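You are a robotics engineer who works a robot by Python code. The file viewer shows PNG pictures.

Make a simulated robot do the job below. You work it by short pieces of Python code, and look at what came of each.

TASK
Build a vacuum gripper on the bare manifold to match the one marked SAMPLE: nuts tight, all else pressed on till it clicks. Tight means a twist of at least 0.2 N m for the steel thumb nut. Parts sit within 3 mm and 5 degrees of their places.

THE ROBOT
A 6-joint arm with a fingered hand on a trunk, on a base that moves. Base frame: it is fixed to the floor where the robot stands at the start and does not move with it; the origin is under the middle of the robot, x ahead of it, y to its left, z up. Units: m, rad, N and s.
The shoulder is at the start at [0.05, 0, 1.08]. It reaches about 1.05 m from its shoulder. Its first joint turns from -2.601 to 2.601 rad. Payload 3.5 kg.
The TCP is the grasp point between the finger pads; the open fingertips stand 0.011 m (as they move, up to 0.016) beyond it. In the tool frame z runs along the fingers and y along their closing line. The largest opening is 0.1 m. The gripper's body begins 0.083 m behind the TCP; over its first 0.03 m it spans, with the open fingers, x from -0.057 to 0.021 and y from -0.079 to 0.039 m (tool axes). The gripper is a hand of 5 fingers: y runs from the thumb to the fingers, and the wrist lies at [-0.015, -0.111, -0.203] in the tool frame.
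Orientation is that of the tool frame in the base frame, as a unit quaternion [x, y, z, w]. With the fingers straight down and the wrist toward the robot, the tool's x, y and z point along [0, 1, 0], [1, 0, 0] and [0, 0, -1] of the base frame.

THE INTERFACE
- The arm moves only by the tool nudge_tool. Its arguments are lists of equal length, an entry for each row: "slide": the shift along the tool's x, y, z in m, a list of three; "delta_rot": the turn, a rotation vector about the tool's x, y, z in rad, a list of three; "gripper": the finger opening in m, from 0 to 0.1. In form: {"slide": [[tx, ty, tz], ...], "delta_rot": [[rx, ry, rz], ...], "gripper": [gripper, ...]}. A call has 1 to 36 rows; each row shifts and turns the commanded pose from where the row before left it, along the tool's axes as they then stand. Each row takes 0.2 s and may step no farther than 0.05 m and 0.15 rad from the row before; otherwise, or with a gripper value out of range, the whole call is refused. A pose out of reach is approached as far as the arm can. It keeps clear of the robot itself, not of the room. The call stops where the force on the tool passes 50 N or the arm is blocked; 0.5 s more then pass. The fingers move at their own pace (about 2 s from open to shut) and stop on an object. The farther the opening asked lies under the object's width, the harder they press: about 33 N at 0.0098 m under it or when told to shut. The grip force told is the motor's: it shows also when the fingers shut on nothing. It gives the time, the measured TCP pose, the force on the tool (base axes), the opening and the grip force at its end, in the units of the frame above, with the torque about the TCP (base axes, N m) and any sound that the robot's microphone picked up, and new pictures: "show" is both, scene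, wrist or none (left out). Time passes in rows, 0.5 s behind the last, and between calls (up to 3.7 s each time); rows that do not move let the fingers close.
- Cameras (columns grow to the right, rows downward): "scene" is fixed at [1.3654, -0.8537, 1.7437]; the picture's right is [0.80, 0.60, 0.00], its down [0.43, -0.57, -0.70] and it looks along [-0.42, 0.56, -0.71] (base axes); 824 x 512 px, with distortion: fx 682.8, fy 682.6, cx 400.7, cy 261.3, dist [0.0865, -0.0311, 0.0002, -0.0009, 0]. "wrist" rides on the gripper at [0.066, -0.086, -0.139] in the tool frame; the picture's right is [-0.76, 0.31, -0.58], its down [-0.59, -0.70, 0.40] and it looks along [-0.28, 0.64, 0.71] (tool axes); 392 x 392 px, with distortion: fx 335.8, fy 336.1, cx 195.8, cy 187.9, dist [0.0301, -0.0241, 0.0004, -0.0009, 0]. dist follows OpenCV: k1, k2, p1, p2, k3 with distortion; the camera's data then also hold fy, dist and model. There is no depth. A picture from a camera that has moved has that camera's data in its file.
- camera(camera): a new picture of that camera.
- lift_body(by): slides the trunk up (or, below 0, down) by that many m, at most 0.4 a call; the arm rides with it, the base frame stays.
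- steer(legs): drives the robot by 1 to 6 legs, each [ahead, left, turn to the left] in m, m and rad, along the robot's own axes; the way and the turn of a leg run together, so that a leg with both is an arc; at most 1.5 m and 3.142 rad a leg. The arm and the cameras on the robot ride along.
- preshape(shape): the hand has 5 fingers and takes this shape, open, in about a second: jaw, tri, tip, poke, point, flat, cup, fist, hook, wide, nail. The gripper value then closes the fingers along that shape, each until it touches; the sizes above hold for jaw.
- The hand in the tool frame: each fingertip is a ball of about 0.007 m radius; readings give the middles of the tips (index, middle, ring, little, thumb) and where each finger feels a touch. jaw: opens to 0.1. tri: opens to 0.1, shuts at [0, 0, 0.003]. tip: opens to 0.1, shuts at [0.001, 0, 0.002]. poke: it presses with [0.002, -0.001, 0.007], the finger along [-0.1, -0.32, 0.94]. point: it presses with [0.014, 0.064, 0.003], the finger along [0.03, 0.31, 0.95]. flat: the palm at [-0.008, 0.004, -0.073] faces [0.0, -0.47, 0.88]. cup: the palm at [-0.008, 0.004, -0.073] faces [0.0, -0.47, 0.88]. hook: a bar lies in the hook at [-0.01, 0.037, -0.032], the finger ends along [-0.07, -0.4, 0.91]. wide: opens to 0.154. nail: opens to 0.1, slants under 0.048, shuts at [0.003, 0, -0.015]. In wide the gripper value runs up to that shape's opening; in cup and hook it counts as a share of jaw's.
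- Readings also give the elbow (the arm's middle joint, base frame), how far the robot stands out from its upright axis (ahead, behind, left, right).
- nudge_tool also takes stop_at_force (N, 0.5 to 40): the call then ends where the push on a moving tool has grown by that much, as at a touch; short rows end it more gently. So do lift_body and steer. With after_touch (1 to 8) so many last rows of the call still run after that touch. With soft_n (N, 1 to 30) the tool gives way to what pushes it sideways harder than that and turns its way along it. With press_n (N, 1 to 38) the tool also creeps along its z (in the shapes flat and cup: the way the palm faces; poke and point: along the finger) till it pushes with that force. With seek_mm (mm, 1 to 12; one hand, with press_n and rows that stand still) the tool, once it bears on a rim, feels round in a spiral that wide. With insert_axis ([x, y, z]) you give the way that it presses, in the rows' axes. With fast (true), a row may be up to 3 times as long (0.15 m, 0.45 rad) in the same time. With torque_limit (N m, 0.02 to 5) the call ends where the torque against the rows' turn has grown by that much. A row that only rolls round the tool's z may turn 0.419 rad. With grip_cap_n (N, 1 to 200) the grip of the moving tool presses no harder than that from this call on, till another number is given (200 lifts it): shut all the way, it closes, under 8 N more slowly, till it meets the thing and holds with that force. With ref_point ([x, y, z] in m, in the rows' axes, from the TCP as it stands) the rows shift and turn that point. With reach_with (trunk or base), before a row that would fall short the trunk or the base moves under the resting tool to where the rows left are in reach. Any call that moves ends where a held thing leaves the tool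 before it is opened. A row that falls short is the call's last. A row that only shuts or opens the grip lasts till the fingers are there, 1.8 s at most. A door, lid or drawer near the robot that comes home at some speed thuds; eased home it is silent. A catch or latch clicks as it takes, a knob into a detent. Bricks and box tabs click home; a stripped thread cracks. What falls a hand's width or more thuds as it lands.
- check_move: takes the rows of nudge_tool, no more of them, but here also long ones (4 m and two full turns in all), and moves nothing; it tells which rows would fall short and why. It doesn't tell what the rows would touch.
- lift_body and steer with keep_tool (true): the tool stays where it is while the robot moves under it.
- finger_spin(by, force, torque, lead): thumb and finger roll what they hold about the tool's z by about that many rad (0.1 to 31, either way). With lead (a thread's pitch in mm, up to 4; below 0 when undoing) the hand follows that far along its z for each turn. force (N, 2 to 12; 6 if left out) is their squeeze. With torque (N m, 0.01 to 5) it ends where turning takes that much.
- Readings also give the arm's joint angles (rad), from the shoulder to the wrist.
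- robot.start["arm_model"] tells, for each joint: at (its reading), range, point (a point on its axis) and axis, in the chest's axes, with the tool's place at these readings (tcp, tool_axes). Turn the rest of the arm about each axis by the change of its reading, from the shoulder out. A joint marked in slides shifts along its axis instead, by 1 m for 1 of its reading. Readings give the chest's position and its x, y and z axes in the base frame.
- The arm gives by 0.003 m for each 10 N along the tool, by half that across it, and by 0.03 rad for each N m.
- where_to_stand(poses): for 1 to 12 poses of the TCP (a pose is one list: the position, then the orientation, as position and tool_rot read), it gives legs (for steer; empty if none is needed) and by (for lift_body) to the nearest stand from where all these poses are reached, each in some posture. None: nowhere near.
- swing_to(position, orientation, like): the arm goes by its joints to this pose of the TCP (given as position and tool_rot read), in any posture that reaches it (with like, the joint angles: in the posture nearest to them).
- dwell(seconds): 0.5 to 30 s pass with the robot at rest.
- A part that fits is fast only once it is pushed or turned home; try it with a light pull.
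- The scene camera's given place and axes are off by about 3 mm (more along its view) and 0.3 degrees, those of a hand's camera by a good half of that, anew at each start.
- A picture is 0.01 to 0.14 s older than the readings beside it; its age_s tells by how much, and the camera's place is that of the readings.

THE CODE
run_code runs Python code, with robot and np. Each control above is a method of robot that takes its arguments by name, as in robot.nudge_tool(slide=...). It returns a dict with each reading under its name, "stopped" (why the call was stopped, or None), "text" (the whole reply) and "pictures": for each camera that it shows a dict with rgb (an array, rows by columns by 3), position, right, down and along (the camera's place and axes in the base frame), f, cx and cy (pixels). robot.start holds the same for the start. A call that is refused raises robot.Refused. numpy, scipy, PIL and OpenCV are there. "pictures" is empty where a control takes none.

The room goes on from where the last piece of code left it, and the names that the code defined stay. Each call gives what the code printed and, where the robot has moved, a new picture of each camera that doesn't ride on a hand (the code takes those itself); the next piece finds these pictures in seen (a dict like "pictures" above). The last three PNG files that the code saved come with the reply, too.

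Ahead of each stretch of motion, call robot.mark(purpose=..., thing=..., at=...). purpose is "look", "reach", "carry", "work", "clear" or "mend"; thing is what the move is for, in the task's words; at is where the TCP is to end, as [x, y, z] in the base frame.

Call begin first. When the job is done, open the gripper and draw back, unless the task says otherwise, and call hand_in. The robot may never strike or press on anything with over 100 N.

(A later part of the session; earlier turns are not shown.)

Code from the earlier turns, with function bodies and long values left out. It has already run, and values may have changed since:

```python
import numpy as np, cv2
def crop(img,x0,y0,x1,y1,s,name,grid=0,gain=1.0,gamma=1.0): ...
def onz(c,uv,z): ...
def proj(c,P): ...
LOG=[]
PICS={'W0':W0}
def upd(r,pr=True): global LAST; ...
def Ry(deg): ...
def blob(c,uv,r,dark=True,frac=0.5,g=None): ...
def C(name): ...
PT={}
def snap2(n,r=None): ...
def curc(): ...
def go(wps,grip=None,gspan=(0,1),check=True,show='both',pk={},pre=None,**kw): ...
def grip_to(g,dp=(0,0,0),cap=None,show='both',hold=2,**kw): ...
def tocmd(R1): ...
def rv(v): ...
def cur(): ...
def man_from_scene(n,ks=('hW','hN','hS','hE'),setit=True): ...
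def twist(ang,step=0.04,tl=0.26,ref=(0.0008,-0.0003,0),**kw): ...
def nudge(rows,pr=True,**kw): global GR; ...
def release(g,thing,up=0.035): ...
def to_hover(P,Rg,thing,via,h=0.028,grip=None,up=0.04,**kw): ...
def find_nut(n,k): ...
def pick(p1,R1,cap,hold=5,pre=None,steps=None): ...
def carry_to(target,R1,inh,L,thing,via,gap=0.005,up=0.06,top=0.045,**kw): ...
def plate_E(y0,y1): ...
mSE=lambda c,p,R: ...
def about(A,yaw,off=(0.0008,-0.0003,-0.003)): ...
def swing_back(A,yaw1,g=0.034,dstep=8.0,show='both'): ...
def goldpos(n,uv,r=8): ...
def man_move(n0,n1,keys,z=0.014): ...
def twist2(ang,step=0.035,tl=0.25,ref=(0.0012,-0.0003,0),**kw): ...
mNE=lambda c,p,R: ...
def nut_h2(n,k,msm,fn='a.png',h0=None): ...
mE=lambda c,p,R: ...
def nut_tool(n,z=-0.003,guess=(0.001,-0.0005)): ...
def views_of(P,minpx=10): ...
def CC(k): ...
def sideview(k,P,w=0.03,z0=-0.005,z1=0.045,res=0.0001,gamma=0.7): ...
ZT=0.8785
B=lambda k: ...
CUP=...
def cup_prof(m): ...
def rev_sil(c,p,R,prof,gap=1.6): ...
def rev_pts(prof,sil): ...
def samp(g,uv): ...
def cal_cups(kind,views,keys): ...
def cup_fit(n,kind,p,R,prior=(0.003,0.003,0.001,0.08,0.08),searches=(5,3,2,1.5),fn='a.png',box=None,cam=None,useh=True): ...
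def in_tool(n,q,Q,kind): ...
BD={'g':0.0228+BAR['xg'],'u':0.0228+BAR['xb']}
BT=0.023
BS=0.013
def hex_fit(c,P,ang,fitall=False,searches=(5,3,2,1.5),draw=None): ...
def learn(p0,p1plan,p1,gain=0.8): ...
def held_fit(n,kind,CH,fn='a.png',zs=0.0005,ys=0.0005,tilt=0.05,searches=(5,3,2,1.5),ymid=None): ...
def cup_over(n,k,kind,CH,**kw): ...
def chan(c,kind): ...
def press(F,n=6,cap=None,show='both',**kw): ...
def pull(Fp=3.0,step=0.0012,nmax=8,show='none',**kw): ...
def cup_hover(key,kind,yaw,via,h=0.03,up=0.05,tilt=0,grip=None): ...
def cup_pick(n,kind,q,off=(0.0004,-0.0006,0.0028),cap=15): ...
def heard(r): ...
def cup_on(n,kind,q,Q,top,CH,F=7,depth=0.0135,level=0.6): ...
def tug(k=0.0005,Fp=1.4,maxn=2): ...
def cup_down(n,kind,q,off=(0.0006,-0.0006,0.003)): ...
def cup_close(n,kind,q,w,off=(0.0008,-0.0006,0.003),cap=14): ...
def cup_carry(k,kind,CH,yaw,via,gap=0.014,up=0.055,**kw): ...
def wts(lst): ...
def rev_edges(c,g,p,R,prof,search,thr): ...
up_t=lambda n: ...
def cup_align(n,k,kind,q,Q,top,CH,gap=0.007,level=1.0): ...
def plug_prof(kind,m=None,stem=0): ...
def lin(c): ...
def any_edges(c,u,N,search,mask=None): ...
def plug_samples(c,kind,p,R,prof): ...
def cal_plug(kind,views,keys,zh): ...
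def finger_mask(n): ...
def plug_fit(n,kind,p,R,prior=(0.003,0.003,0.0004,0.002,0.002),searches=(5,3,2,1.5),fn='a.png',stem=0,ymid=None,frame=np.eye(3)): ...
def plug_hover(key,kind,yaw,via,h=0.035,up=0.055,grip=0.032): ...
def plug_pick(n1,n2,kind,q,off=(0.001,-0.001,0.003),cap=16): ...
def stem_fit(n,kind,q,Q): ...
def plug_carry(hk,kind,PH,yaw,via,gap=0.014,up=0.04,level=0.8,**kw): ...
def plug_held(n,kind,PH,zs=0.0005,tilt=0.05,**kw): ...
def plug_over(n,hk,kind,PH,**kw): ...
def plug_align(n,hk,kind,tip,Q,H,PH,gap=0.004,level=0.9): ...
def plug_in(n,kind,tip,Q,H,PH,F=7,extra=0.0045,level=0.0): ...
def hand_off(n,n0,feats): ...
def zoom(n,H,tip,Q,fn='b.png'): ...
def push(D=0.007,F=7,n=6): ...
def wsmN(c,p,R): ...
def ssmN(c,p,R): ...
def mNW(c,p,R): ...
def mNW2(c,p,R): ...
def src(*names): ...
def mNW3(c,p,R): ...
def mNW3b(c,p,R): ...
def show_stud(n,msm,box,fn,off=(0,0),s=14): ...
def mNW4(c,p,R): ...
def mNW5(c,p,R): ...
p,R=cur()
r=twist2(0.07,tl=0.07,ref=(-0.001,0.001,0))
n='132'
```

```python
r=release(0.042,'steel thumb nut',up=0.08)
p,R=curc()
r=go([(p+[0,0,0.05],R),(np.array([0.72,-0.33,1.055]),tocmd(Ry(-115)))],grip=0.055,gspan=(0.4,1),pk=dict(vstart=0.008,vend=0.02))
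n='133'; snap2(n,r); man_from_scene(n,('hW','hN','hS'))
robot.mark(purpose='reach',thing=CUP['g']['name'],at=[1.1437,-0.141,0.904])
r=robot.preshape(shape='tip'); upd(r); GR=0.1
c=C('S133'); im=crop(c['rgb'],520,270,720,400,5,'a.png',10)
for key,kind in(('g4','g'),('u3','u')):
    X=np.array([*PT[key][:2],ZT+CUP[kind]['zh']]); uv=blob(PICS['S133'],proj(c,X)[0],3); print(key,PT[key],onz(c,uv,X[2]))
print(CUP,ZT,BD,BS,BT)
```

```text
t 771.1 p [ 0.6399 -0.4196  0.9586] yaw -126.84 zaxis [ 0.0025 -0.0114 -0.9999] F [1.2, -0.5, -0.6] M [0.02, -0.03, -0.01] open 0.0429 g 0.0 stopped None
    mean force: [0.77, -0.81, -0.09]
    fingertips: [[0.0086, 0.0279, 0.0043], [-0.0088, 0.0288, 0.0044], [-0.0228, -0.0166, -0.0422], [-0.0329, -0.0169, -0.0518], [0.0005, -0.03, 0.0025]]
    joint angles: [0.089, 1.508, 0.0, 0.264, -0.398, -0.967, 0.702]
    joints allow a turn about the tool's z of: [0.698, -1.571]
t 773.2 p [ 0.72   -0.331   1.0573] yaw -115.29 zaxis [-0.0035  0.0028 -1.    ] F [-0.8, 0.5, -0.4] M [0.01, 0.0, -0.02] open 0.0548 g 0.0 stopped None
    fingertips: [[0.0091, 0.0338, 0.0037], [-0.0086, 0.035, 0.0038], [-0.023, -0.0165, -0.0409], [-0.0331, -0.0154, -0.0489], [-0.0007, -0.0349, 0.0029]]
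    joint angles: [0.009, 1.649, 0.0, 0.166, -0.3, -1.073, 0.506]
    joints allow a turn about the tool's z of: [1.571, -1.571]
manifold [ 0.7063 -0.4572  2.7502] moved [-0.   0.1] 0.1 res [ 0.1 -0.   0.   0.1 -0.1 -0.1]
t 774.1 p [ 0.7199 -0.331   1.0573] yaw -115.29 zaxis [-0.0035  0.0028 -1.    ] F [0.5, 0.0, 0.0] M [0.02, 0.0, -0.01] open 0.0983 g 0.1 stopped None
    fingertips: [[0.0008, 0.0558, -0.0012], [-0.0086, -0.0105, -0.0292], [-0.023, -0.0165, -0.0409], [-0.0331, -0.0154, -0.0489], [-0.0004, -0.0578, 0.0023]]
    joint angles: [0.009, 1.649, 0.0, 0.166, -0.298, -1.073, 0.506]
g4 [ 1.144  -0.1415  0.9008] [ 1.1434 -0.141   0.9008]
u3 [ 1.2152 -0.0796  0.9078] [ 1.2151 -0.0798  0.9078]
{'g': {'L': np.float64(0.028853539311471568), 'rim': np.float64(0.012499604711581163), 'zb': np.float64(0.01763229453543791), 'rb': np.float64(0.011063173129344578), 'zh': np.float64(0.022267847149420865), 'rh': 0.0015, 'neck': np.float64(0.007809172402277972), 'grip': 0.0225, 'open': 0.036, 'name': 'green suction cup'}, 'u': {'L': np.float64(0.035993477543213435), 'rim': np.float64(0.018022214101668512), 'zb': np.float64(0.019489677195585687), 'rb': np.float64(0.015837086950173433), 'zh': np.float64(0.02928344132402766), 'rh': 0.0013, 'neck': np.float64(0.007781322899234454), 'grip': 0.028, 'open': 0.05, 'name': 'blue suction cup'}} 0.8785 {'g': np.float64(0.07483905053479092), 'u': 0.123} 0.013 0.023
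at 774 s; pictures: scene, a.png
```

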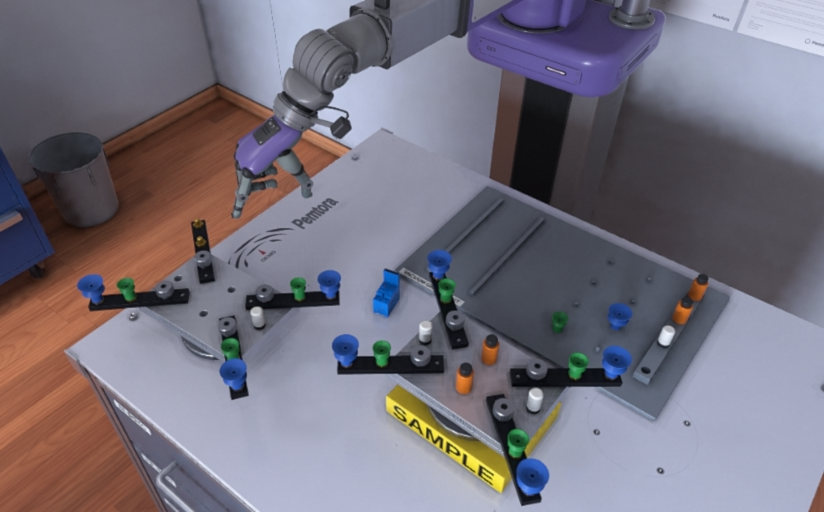

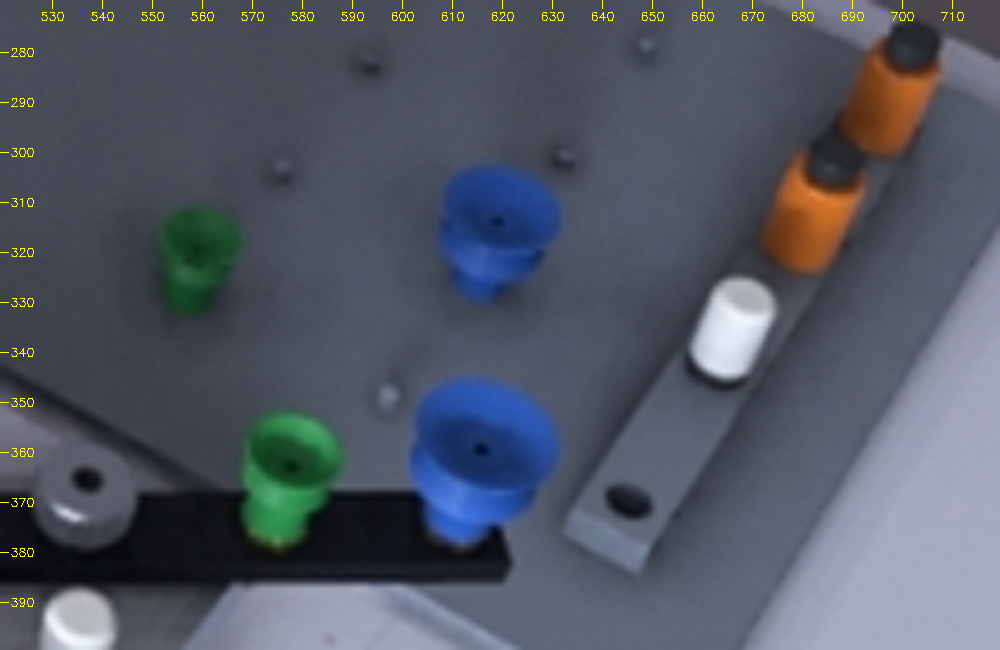

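```python
PT['g4'][:2]=[1.1436,-0.1412]
r,p0,pp=cup_hover('g4','g',-85,[(np.array([0.93,-0.17,1.06]),Ry(-100)),(np.array([1.10,-0.14,1.02]),None)],up=0.0,grip=0.036)
n='134'; snap2(n,r); learn(p0,pp,cur()[0],gain=0.5)
q,Q=cup_fit(n,'g',[*PT['g4'][:2],ZT],np.eye(3),prior=(.003,.003,.0004,.001,.001))
```

```text
t 778.6 p [ 1.1442 -0.1413  0.9326] yaw -84.96 zaxis [-0.0019 -0.0021 -1.    ] F [0.7, 0.2, 0.2] M [0.0, -0.02, 0.01] open 0.0371 g 0.0 stopped None
    fingertips: [[-0.0004, 0.0243, 0.0039], [-0.0094, -0.0123, -0.0319], [-0.0239, -0.0177, -0.0409], [-0.0331, -0.0154, -0.0489], [-0.0002, -0.0257, 0.0035]]
    joint angles: [-0.668, 1.445, 0.0, 0.105, -0.431, -0.93, 0.756]
    joints allow a turn about the tool's z of: [1.92, -2.967]
tilt estimate mended by [-0.0008  0.0017 -0.0002]
cup low end [ 1.1443 -0.1411  0.8789] axis [ 0. -0.  1.] n 69 med 0.17 sd [0.2 0.3 0.5 1.  1. ]
at 779 s; pictures: scene, a.png
```

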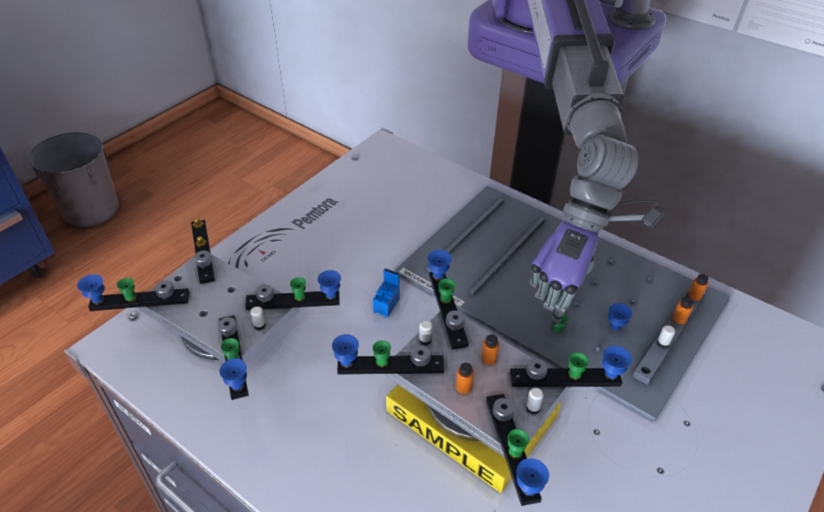

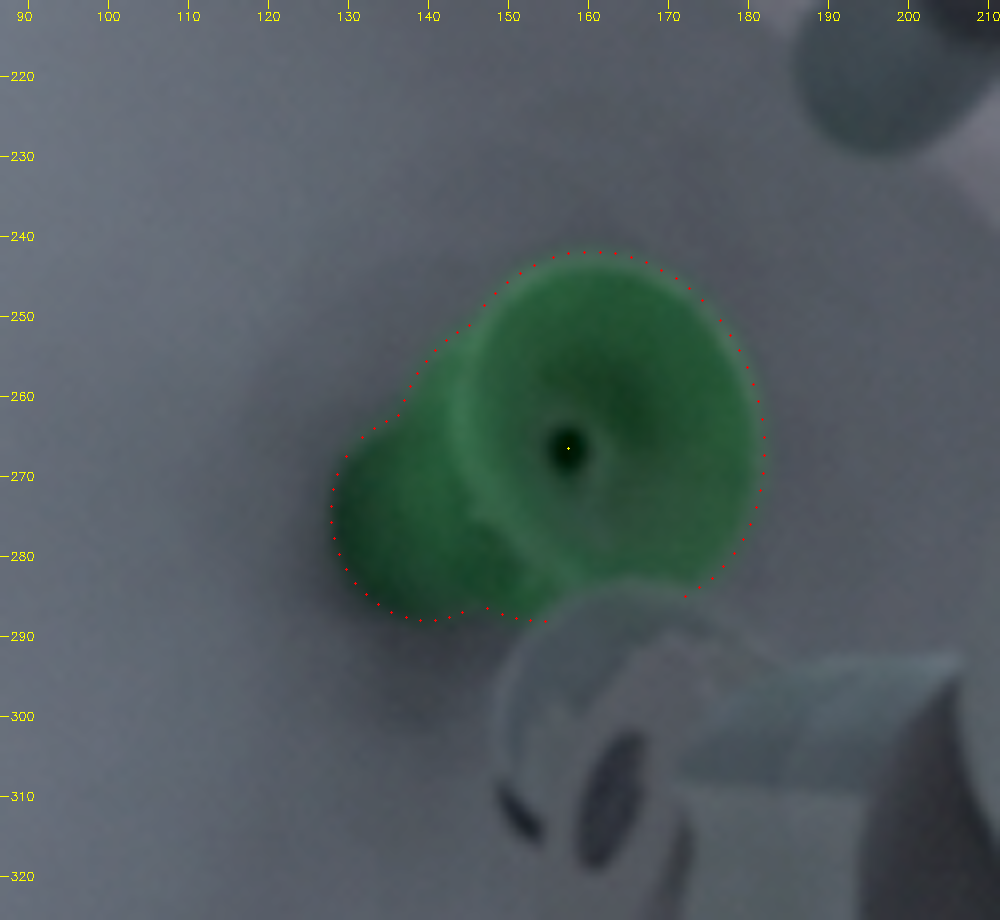

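```python
q,w=cup_down('135','g',q); print(np.round(w*1000,2))
CH=cup_close('136','g',q,w)
```

```text
t 779.9 p [ 1.1437 -0.1426  0.903 ] yaw -84.96 zaxis [-0.0019 -0.0021 -1.    ] F [0.5, 0.1, -0.3] M [0.0, 0.01, 0.01] open 0.0378 g 0.1 stopped None
    fingertips: [[-0.0003, 0.0253, 0.0045], [-0.0094, -0.0123, -0.0319], [-0.0239, -0.0177, -0.0409], [-0.0331, -0.0154, -0.0489], [-0.0002, -0.0257, 0.0035]]
    joint angles: [-0.667, 1.4, 0.0, 0.11, -0.447, -0.888, 0.78]
    joints allow a turn about the tool's z of: [2.094, -3.142]
cup low end [ 1.1434 -0.1411  0.8777] axis [-0.  0.  1.] n 80 med 0.24 sd [0.2 0.3 0.4 2.  1.9]
waist in tool [ 0.2 -1.2  3.3] axis in tool [-0.002  0.001 -1.   ]
[ 0.19 -1.24  3.3 ]
t 782.6 p [ 1.1417 -0.1428  0.9051] yaw -84.96 zaxis [-0.0019 -0.0021 -1.    ] F [-0.7, 0.4, -0.3] M [0.04, 0.01, -0.01] open 0.0231 g 13.9 stopped None
    mean force: [0.01, 0.23, 0.2]
    fingertips: [[0.0014, 0.0181, 0.003], [-0.008, -0.0158, -0.047], [-0.0233, -0.0197, -0.0538], [-0.0324, -0.0168, -0.0625], [0.0, -0.0152, 0.0018]]
    touch: [[0.0002, 0.0141, -0.0006], -, -, -, [0.0014, -0.0097, 0.0027]]
    joint angles: [-0.667, 1.4, 0.0, 0.11, -0.445, -0.888, 0.78]
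    joints allow a turn about the tool's z of: [2.094, -3.142]
cup low end [ 1.1433 -0.1426  0.8801] axis [ 0.036 -0.063  0.997] n 67 med 0.24 sd [ 0.2  0.4  0.5 10.4  7.1]
waist in tool [1.8 2.3 2.5] axis in tool [ 0.029  0.067 -0.997]
at 783 s; pictures: scene, a.png, b.png
```

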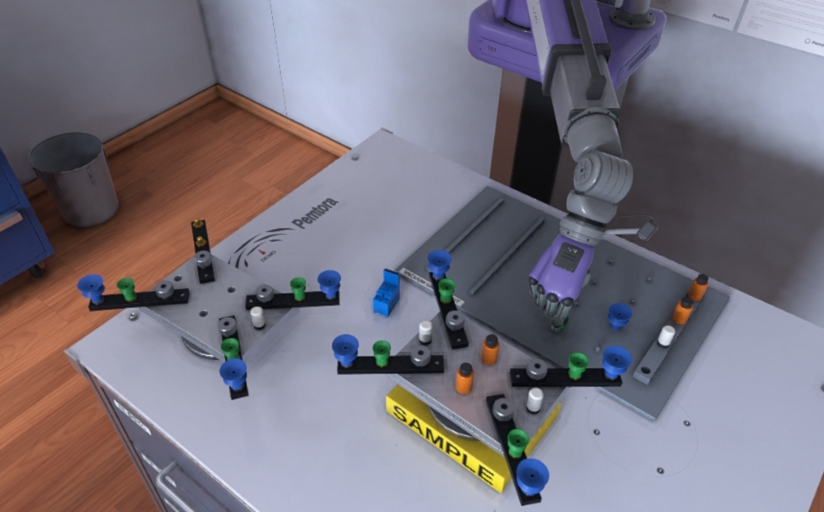

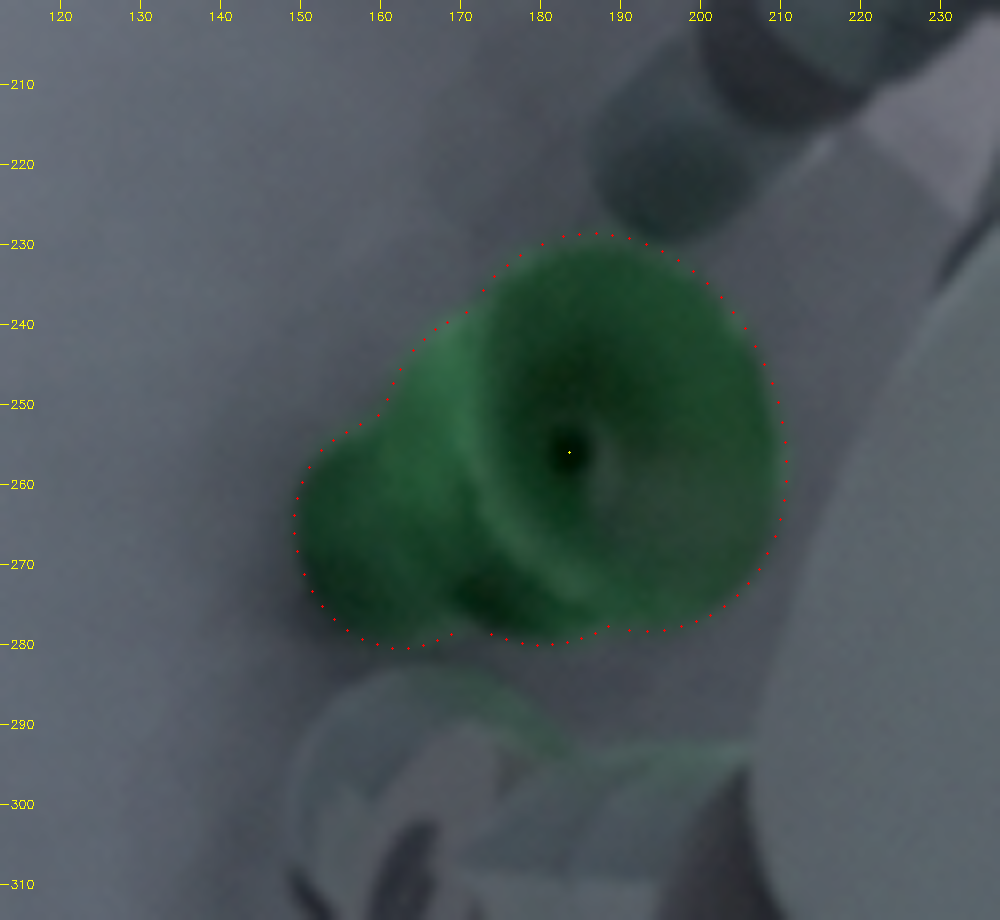

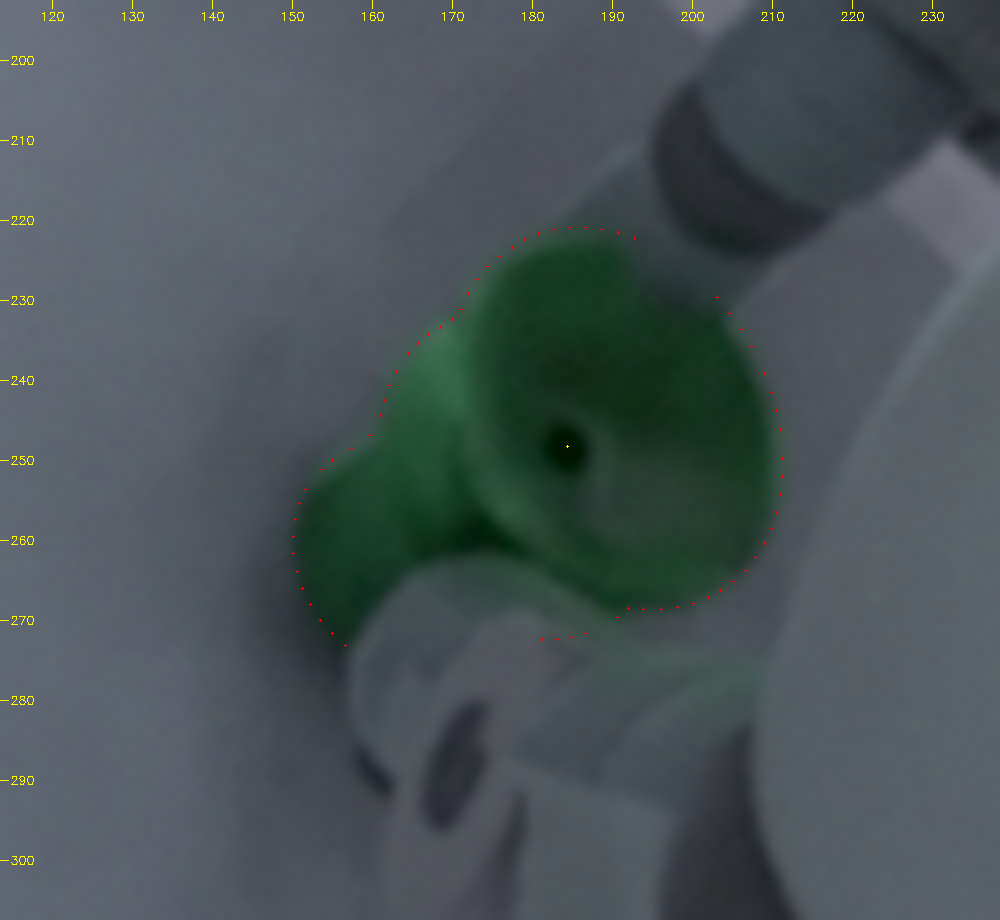

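```python
r,p0,pp=cup_carry('NW','g',CH,-112,[(np.array([1.06,-0.14,1.02]),Ry(-90)),(np.array([0.88,-0.19,1.05]),Ry(-100)),(np.array([0.68,-0.33,1.04]),None)])
n='137'; snap2(n,r); learn(p0,pp,cur()[0],gain=0.5)
q,Q,CH,top=cup_over(n,'NW','g',CH)
```

```text
t 787.8 p [ 0.5961 -0.3857  0.992 ] yaw -111.73 zaxis [ 0.0002 -0.0733 -0.9973] F [-0.5, -0.4, -0.8] M [0.03, 0.03, -0.01] open 0.0231 g 13.7 stopped None
    fingertips: [[0.0009, 0.0168, 0.0032], [-0.0081, -0.015, -0.0496], [-0.023, -0.0196, -0.0552], [-0.0324, -0.0168, -0.0625], [0.0016, -0.0157, 0.0015]]
    touch: [[0.0012, 0.0142, 0.0018], -, -, -, [0.001, -0.0092, 0.0029]]
    joint angles: [0.197, 1.539, 0.0, 0.216, -0.138, -0.836, 0.253]
    joints allow a turn about the tool's z of: [1.396, -1.571]
tilt estimate mended by [ 0.0007 -0.0016 -0.0004]
waist in tool [2.5 2.  2. ] axis in tool [ 0.017  0.053 -0.998] axis [-0.005  0.016  1.   ] bias -0.13 n 55 med 0.13
hex off [-0.66 -0.52] r 8.71 ph 30.7 n 29 sd [0.08 0.08]
cup lower end - barb top [ 1.25  0.69 12.11]
at 788 s; pictures: scene, a.png
```

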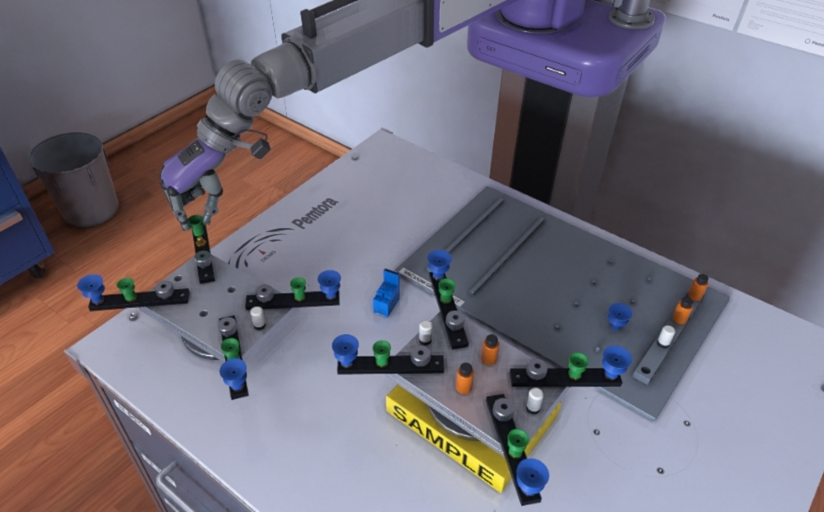

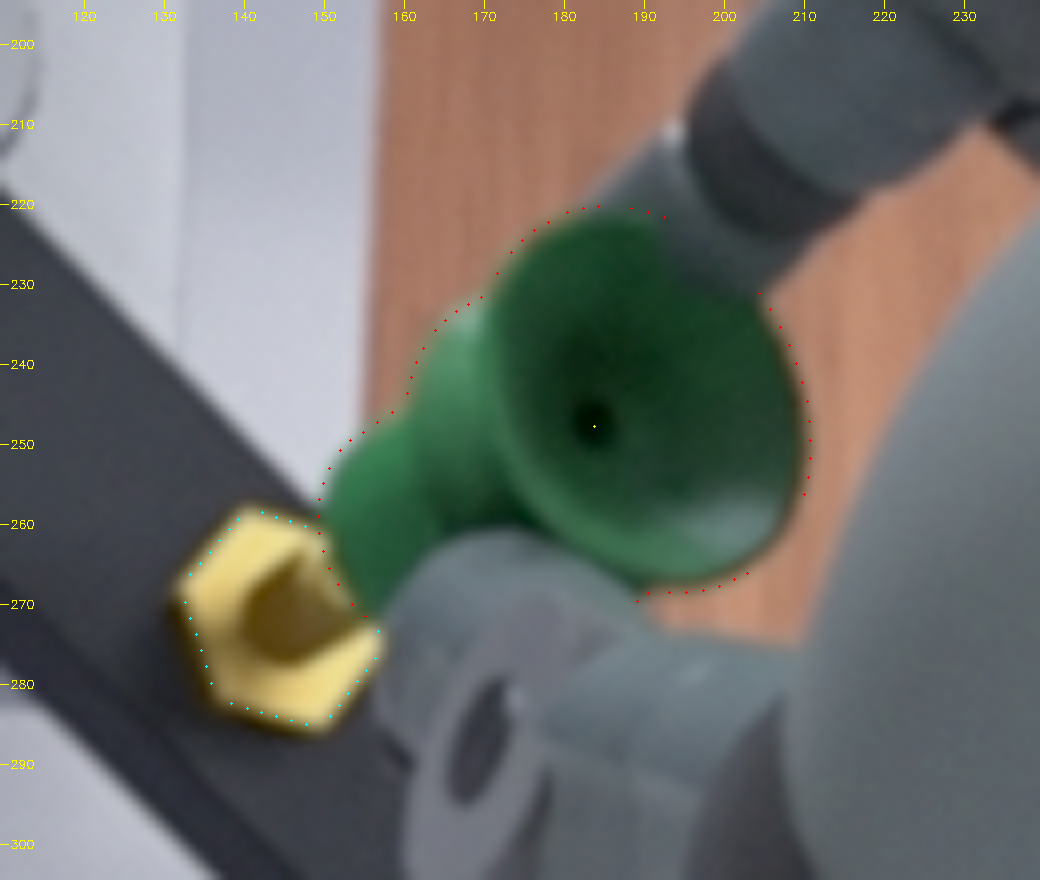

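```python
r,q,Q,CH=cup_on('138','g',q,Q,top,CH,level=0.5,F=6.5,depth=0.0135)
```

```text
t 791.2 p [ 0.5951 -0.3878  0.9695] yaw -112.19 zaxis [ 0.0018 -0.0635 -0.998 ] F [-3.1, -1.0, 2.9] M [0.01, -0.03, -0.03] open 0.0221 g 13.9 stopped stopped in row 13: the force on the tool changed by as much as was asked; the commanded pose now lies on the row's line, as far along as the tool got
    fingertips: [[0.0008, 0.0179, 0.0035], [-0.0081, -0.015, -0.0496], [-0.023, -0.0196, -0.0552], [-0.0324, -0.0168, -0.0625], [0.0013, -0.0146, 0.0019]]
    touch: [[0.0016, 0.0134, 0.0004], -, -, -, [-0.0001, -0.009, 0.0016]]
    joint angles: [0.195, 1.511, 0.0, 0.22, -0.148, -0.819, 0.267]
    joints allow a turn about the tool's z of: [1.396, -1.571]
    heard: snap
    stopped in row 13: the force on the tool changed by as much as was asked; the commanded pose now lies on the row's line, as far along as the tool got
waist in tool [2.1 2.6 1.8] axis in tool [ 0.013  0.055 -0.998] axis [-0.011  0.008  1.   ] bias -0.03 n 56 med 0.12
lower end - barb top [ 0.09 -1.39 -9.6 ] ['heard: snap']
at 791 s; pictures: scene, a.png
```

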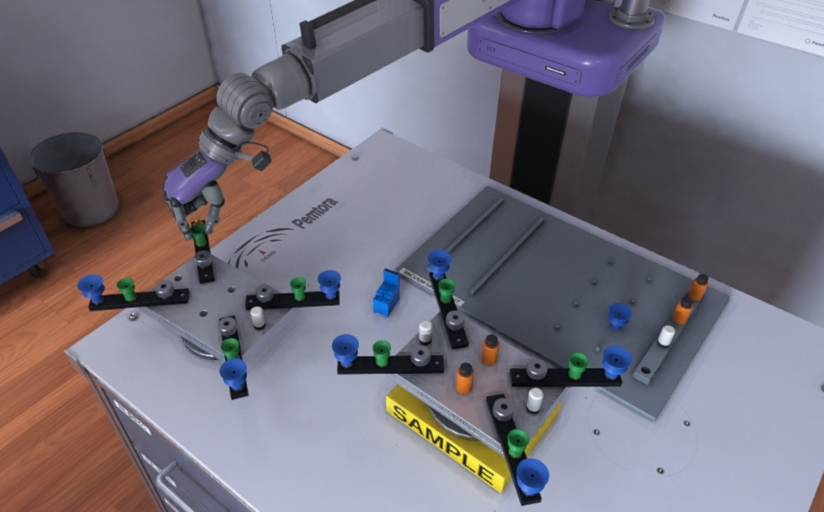

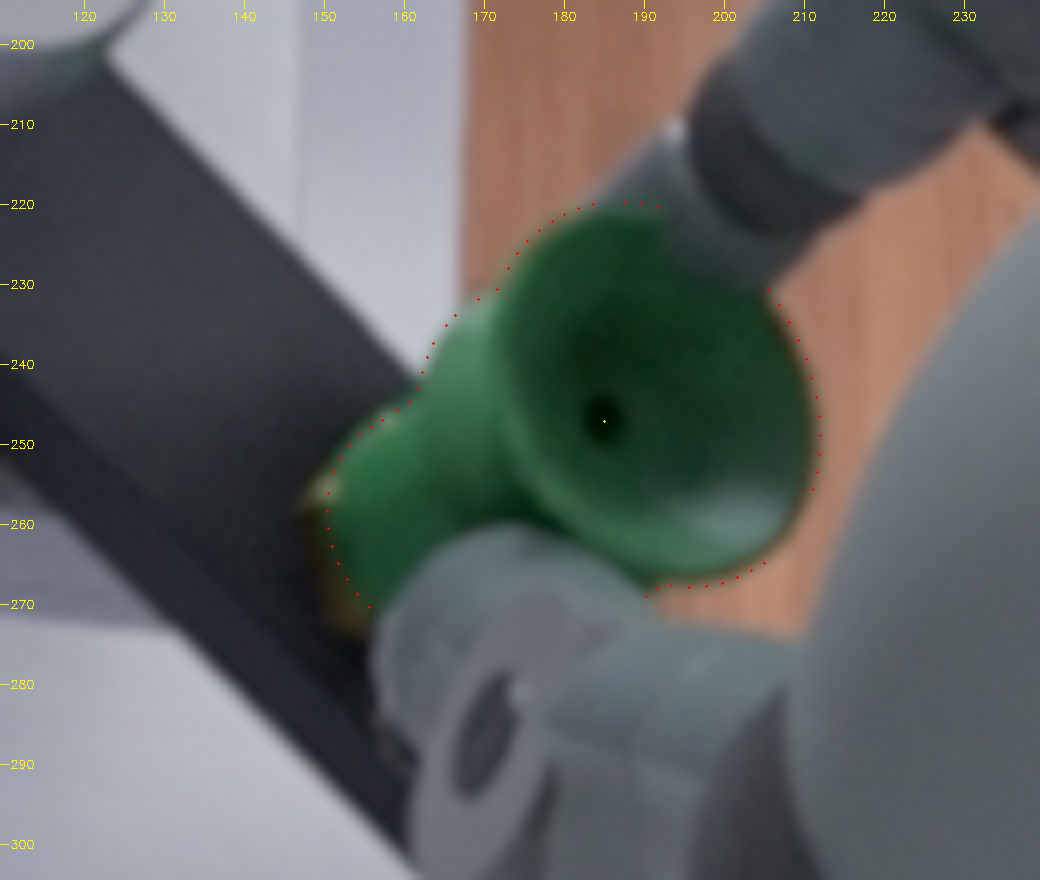

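```python
r,F=tug(k=0.0006,maxn=3)
n='139'; snap2(n); q,Q,CH,dr=held_fit(n,'g',CH); print('lower end - barb top',np.round((q-top)*1000,2))
```

```text
rose 2.6 mm, force [-1.5 -2.3 -2.5] [-1.5, -2.3, -2.5] z 0.97 [] None
waist in tool [2.4 2.4 1.8] axis in tool [ 0.014  0.051 -0.999] axis [-0.008  0.009  1.   ] bias -0.18 n 54 med 0.14
lower end - barb top [ 0.36 -0.32 -9.14]
at 792 s; pictures: scene, a.png
```

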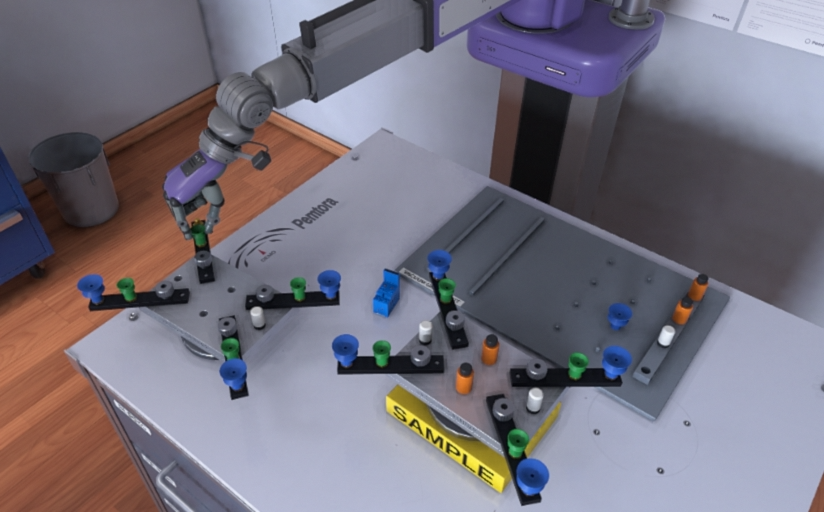

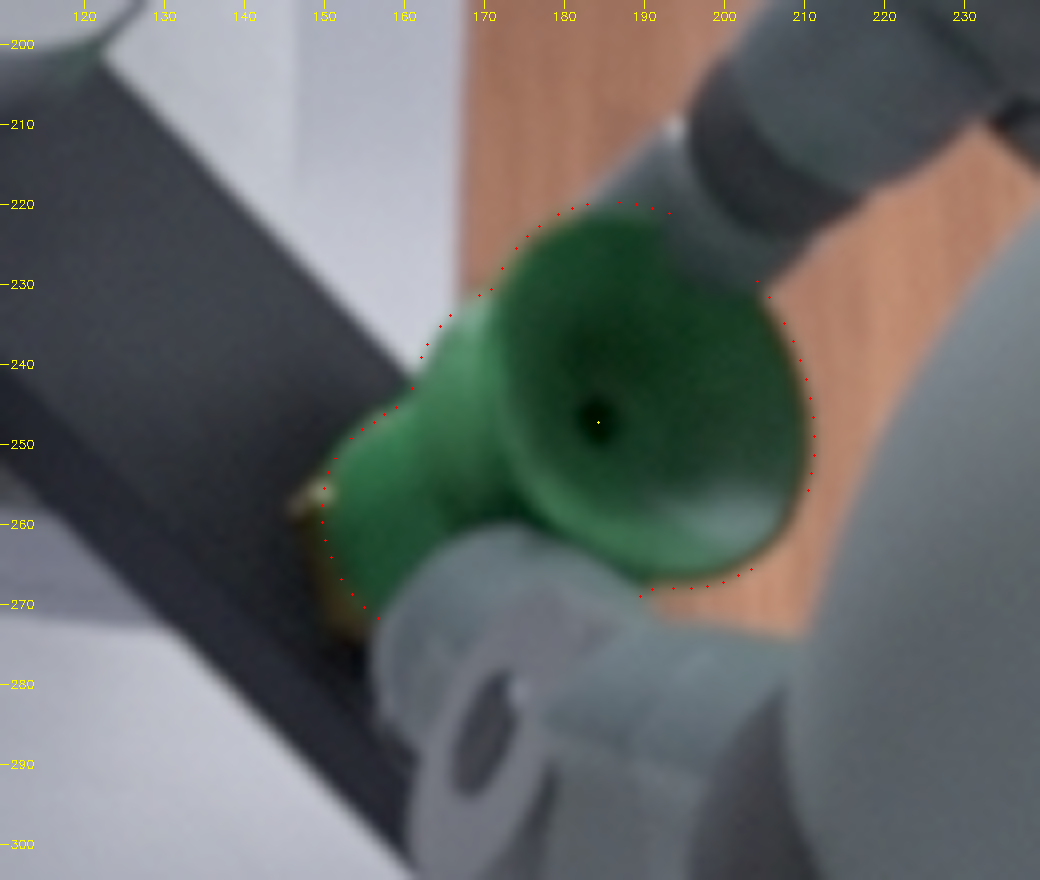

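```python
r=release(0.038,CUP['g']['name'],up=0.05); print(heard(r))
PT['u3'][:2]=[1.2152,-0.0797]
r,p0,pp=cup_hover('u3','u',-85,[(np.array([0.70,-0.31,1.05]),Ry(-108)),(np.array([0.93,-0.15,1.06]),Ry(-98)),(np.array([1.17,-0.085,1.02]),None)],up=0.045,grip=0.05)
n='140'; snap2(n,r); learn(p0,pp,cur()[0],gain=0.5)
q,Q=cup_fit(n,'u',[*PT['u3'][:2],ZT],np.eye(3),prior=(.003,.003,.0004,.001,.001))
```

```text
t 793.8 p [ 0.5964 -0.3871  0.9718] yaw -112.08 zaxis [ 0.0019 -0.0635 -0.998 ] F [-1.0, 1.1, -0.8] M [0.0, 0.02, -0.02] open 0.0391 g 0.1 stopped None
    mean force: [-0.4, -0.54, -0.89]
    fingertips: [[-0.0006, 0.0257, 0.0033], [-0.0084, -0.0121, -0.0338], [-0.0235, -0.0164, -0.0419], [-0.0327, -0.0163, -0.0501], [-0.0002, -0.0269, 0.0031]]
    joint angles: [0.197, 1.513, 0.0, 0.22, -0.147, -0.82, 0.265]
    joints allow a turn about the tool's z of: [1.396, -1.571]
[]
t 799.4 p [ 1.2142 -0.0795  0.942 ] yaw -85.07 zaxis [-0.002  -0.0001 -1.    ] F [-0.1, 0.3, -0.8] M [-0.02, 0.04, -0.02] open 0.0515 g 0.0 stopped None
    fingertips: [[0.0004, 0.0325, 0.0034], [-0.0085, -0.0118, -0.0323], [-0.0229, -0.0156, -0.0415], [-0.0332, -0.0154, -0.0483], [-0.0002, -0.0321, 0.0021]]
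    joint angles: [-0.829, 1.463, 0.0, 0.108, -0.504, -1.021, 0.923]
    joints allow a turn about the tool's z of: [1.745, -3.142]
tilt estimate mended by [ 0.0007 -0.0014  0.0008]
cup low end [ 1.215  -0.0796  0.8788] axis [ 0. -0.  1.] n 71 med 0.16 sd [0.1 0.2 0.3 1.  1. ]
at 799 s; pictures: scene, a.png
```

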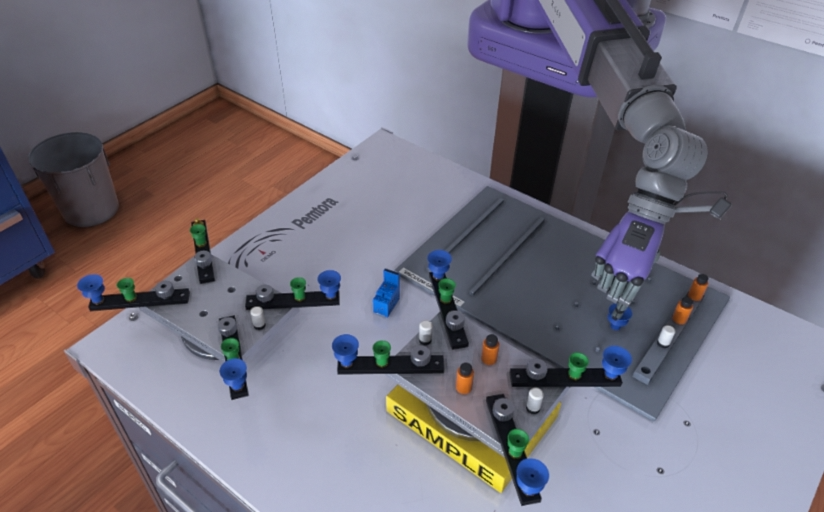

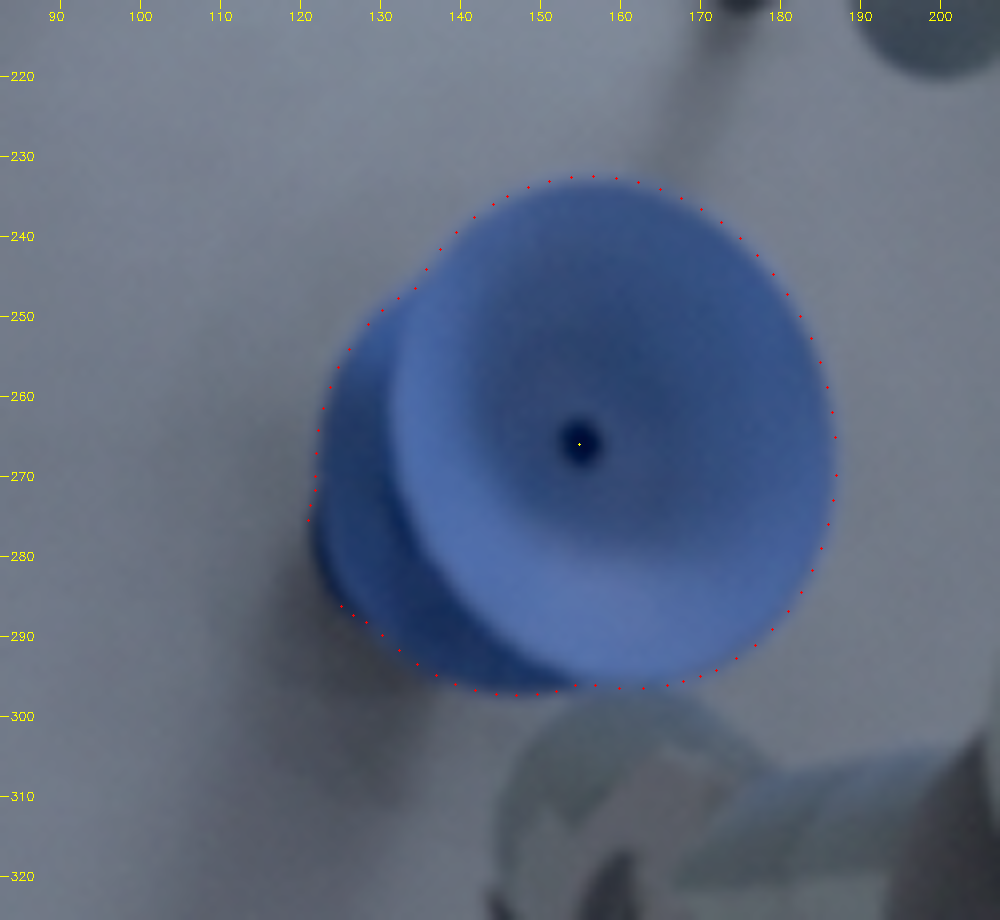

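```python
q,w=cup_down('141','u',q); print(np.round(w*1000,2))
CH=cup_close('142','u',q,w)
```

```text
t 800.8 p [ 1.2152 -0.0795  0.9088] yaw -85.07 zaxis [-0.002  -0.0001 -1.    ] F [-0.3, -0.2, 0.8] M [0.03, -0.01, 0.0] open 0.0515 g 0.2 stopped None
    fingertips: [[0.0004, 0.0325, 0.0034], [-0.0085, -0.0118, -0.0323], [-0.0229, -0.0156, -0.0415], [-0.0332, -0.0154, -0.0483], [-0.0002, -0.0321, 0.0021]]
    joint angles: [-0.829, 1.408, 0.0, 0.113, -0.522, -0.974, 0.955]
    joints allow a turn about the tool's z of: [1.92, -3.142]
cup low end [ 1.2144 -0.079   0.8788] axis [-0.  0.  1.] n 87 med 0.18 sd [0.1 0.2 0.2 1.9 1.9]
waist in tool [-0.2 -0.6  2.4] axis in tool [-0.003 -0.    -1.   ]
[-0.2  -0.58  2.36]
t 804.9 p [ 1.2143 -0.0821  0.9088] yaw -85.07 zaxis [-0.002  -0.0001 -1.    ] F [0.8, -0.9, 0.2] M [-0.01, -0.02, 0.02] open 0.0254 g 14.5 stopped None
    mean force: [-0.04, -1.05, 0.09]
    fingertips: [[0.0009, 0.0144, 0.0026], [-0.0082, -0.0157, -0.0483], [-0.0226, -0.0199, -0.0546], [-0.0318, -0.0168, -0.0618], [0.0004, -0.0293, 0.0031]]
    touch: [[-0.0004, 0.0099, 0.003], -, -, -, [0.0016, -0.0251, 0.0009]]
    joint angles: [-0.827, 1.408, 0.0, 0.113, -0.522, -0.972, 0.953]
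    joints allow a turn about the tool's z of: [1.92, -3.142]
cup low end [ 1.2135 -0.0799  0.8773] axis [-0.011  0.128  0.992] n 50 med 0.28 sd [ 0.2  0.3  0.4 10.4  9.3]
waist in tool [-0.4 -5.4  3.7] axis in tool [-0.003 -0.128 -0.992]
at 805 s; pictures: scene, a.png, b.png
```

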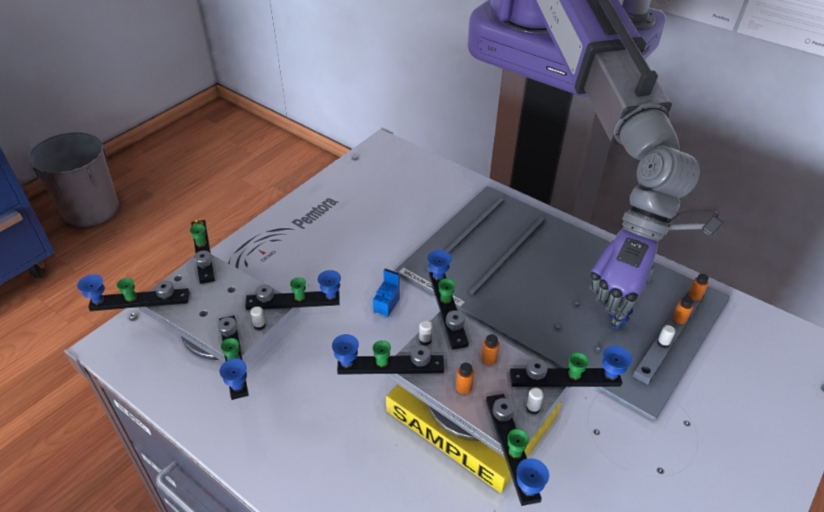

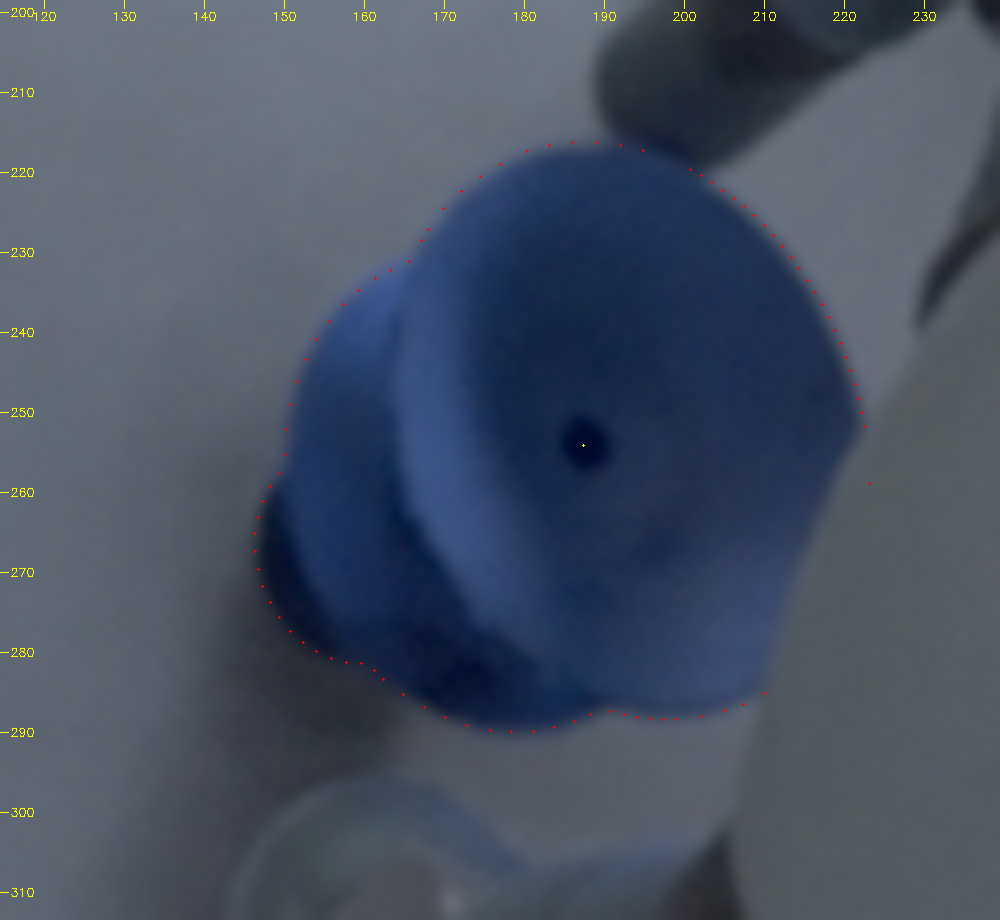

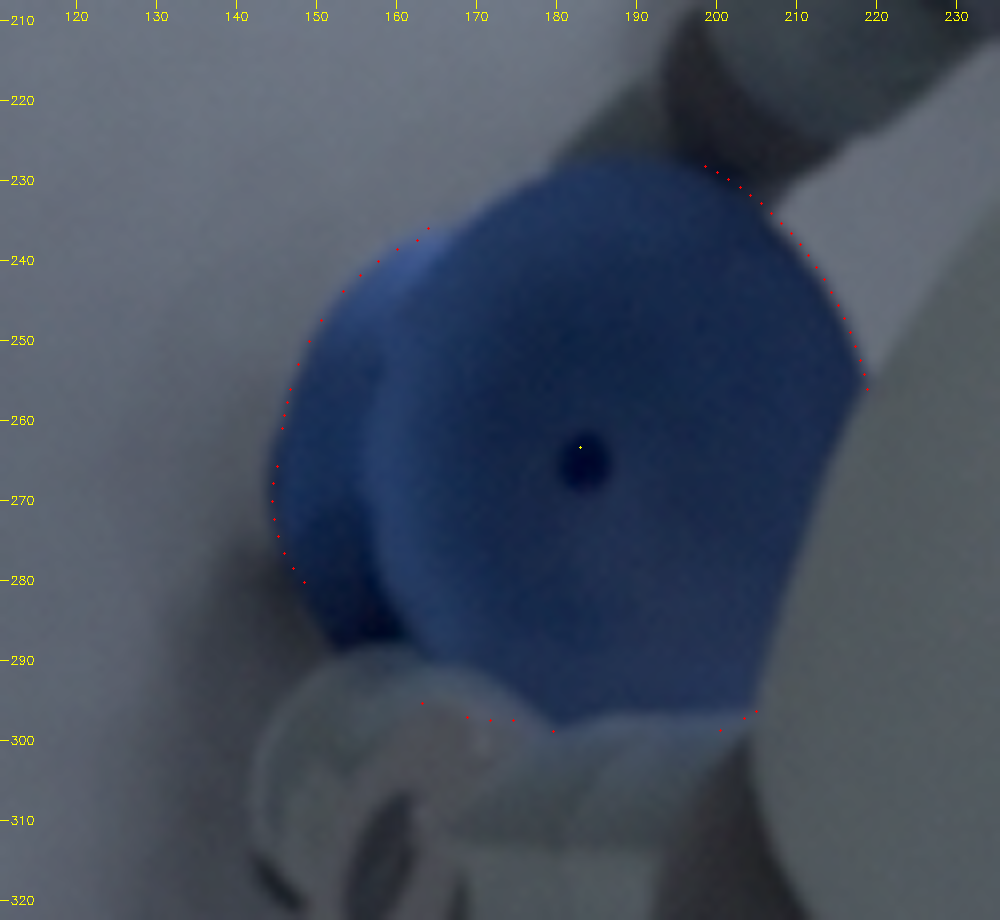

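```python
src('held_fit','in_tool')
for e in LOG:
    if e['clock']>440 and e['clock']<640 and e['grasp_force']>10 and 1.2<e['position'][0]<1.23:
        ft=e['fingertips']; print(e['clock'],e['position'],'o',e['opening'],'g',e['grasp_force'],'idx',ft[0],'th',ft[4],e.get('touch'))
a,B=CH
CHx=(a+[0,-0.0005,0],rv([np.radians(-2),0,0])@B)
q,Q,CH2,dr=held_fit('142','u',CH)
```

```text
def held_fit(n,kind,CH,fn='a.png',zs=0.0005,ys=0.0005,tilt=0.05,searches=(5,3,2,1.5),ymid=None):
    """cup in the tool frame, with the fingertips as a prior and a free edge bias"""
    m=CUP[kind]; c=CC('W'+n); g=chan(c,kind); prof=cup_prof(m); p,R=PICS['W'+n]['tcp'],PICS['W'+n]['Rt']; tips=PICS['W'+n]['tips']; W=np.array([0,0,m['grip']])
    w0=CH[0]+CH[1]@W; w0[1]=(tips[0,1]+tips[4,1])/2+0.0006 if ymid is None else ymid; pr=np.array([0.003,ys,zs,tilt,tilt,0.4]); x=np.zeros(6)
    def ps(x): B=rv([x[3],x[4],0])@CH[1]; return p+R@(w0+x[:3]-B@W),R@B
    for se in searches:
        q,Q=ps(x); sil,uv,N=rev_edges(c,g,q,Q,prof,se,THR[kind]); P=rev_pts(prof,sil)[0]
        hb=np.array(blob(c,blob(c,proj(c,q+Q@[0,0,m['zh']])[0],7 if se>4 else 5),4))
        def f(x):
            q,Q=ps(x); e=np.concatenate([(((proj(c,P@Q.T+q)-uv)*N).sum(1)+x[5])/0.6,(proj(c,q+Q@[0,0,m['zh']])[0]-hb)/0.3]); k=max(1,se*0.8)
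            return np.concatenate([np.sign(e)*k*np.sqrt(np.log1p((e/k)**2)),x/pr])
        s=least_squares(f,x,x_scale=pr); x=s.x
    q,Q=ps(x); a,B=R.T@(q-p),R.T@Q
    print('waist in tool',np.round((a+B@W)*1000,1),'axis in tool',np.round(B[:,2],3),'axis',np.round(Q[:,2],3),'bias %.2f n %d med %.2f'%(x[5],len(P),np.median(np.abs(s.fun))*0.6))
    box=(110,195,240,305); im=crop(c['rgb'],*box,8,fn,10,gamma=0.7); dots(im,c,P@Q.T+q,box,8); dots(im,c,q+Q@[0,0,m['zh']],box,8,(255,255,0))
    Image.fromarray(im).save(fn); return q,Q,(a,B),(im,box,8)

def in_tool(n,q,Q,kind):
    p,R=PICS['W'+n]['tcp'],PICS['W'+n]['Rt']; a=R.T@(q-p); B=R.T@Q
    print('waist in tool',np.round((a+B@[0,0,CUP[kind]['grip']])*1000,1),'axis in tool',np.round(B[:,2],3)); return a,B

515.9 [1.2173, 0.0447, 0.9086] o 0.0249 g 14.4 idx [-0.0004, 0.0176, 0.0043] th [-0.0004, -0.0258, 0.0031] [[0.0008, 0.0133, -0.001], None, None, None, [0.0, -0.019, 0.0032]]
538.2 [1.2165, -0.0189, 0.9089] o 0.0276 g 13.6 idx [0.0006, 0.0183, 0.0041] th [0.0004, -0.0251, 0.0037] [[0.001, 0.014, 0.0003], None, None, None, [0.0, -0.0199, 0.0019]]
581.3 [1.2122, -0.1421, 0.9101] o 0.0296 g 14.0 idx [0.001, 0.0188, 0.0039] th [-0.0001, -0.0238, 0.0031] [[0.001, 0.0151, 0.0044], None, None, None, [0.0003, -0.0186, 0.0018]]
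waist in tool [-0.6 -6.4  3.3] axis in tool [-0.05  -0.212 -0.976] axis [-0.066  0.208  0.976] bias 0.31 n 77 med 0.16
at 805 s; pictures: a.png
```

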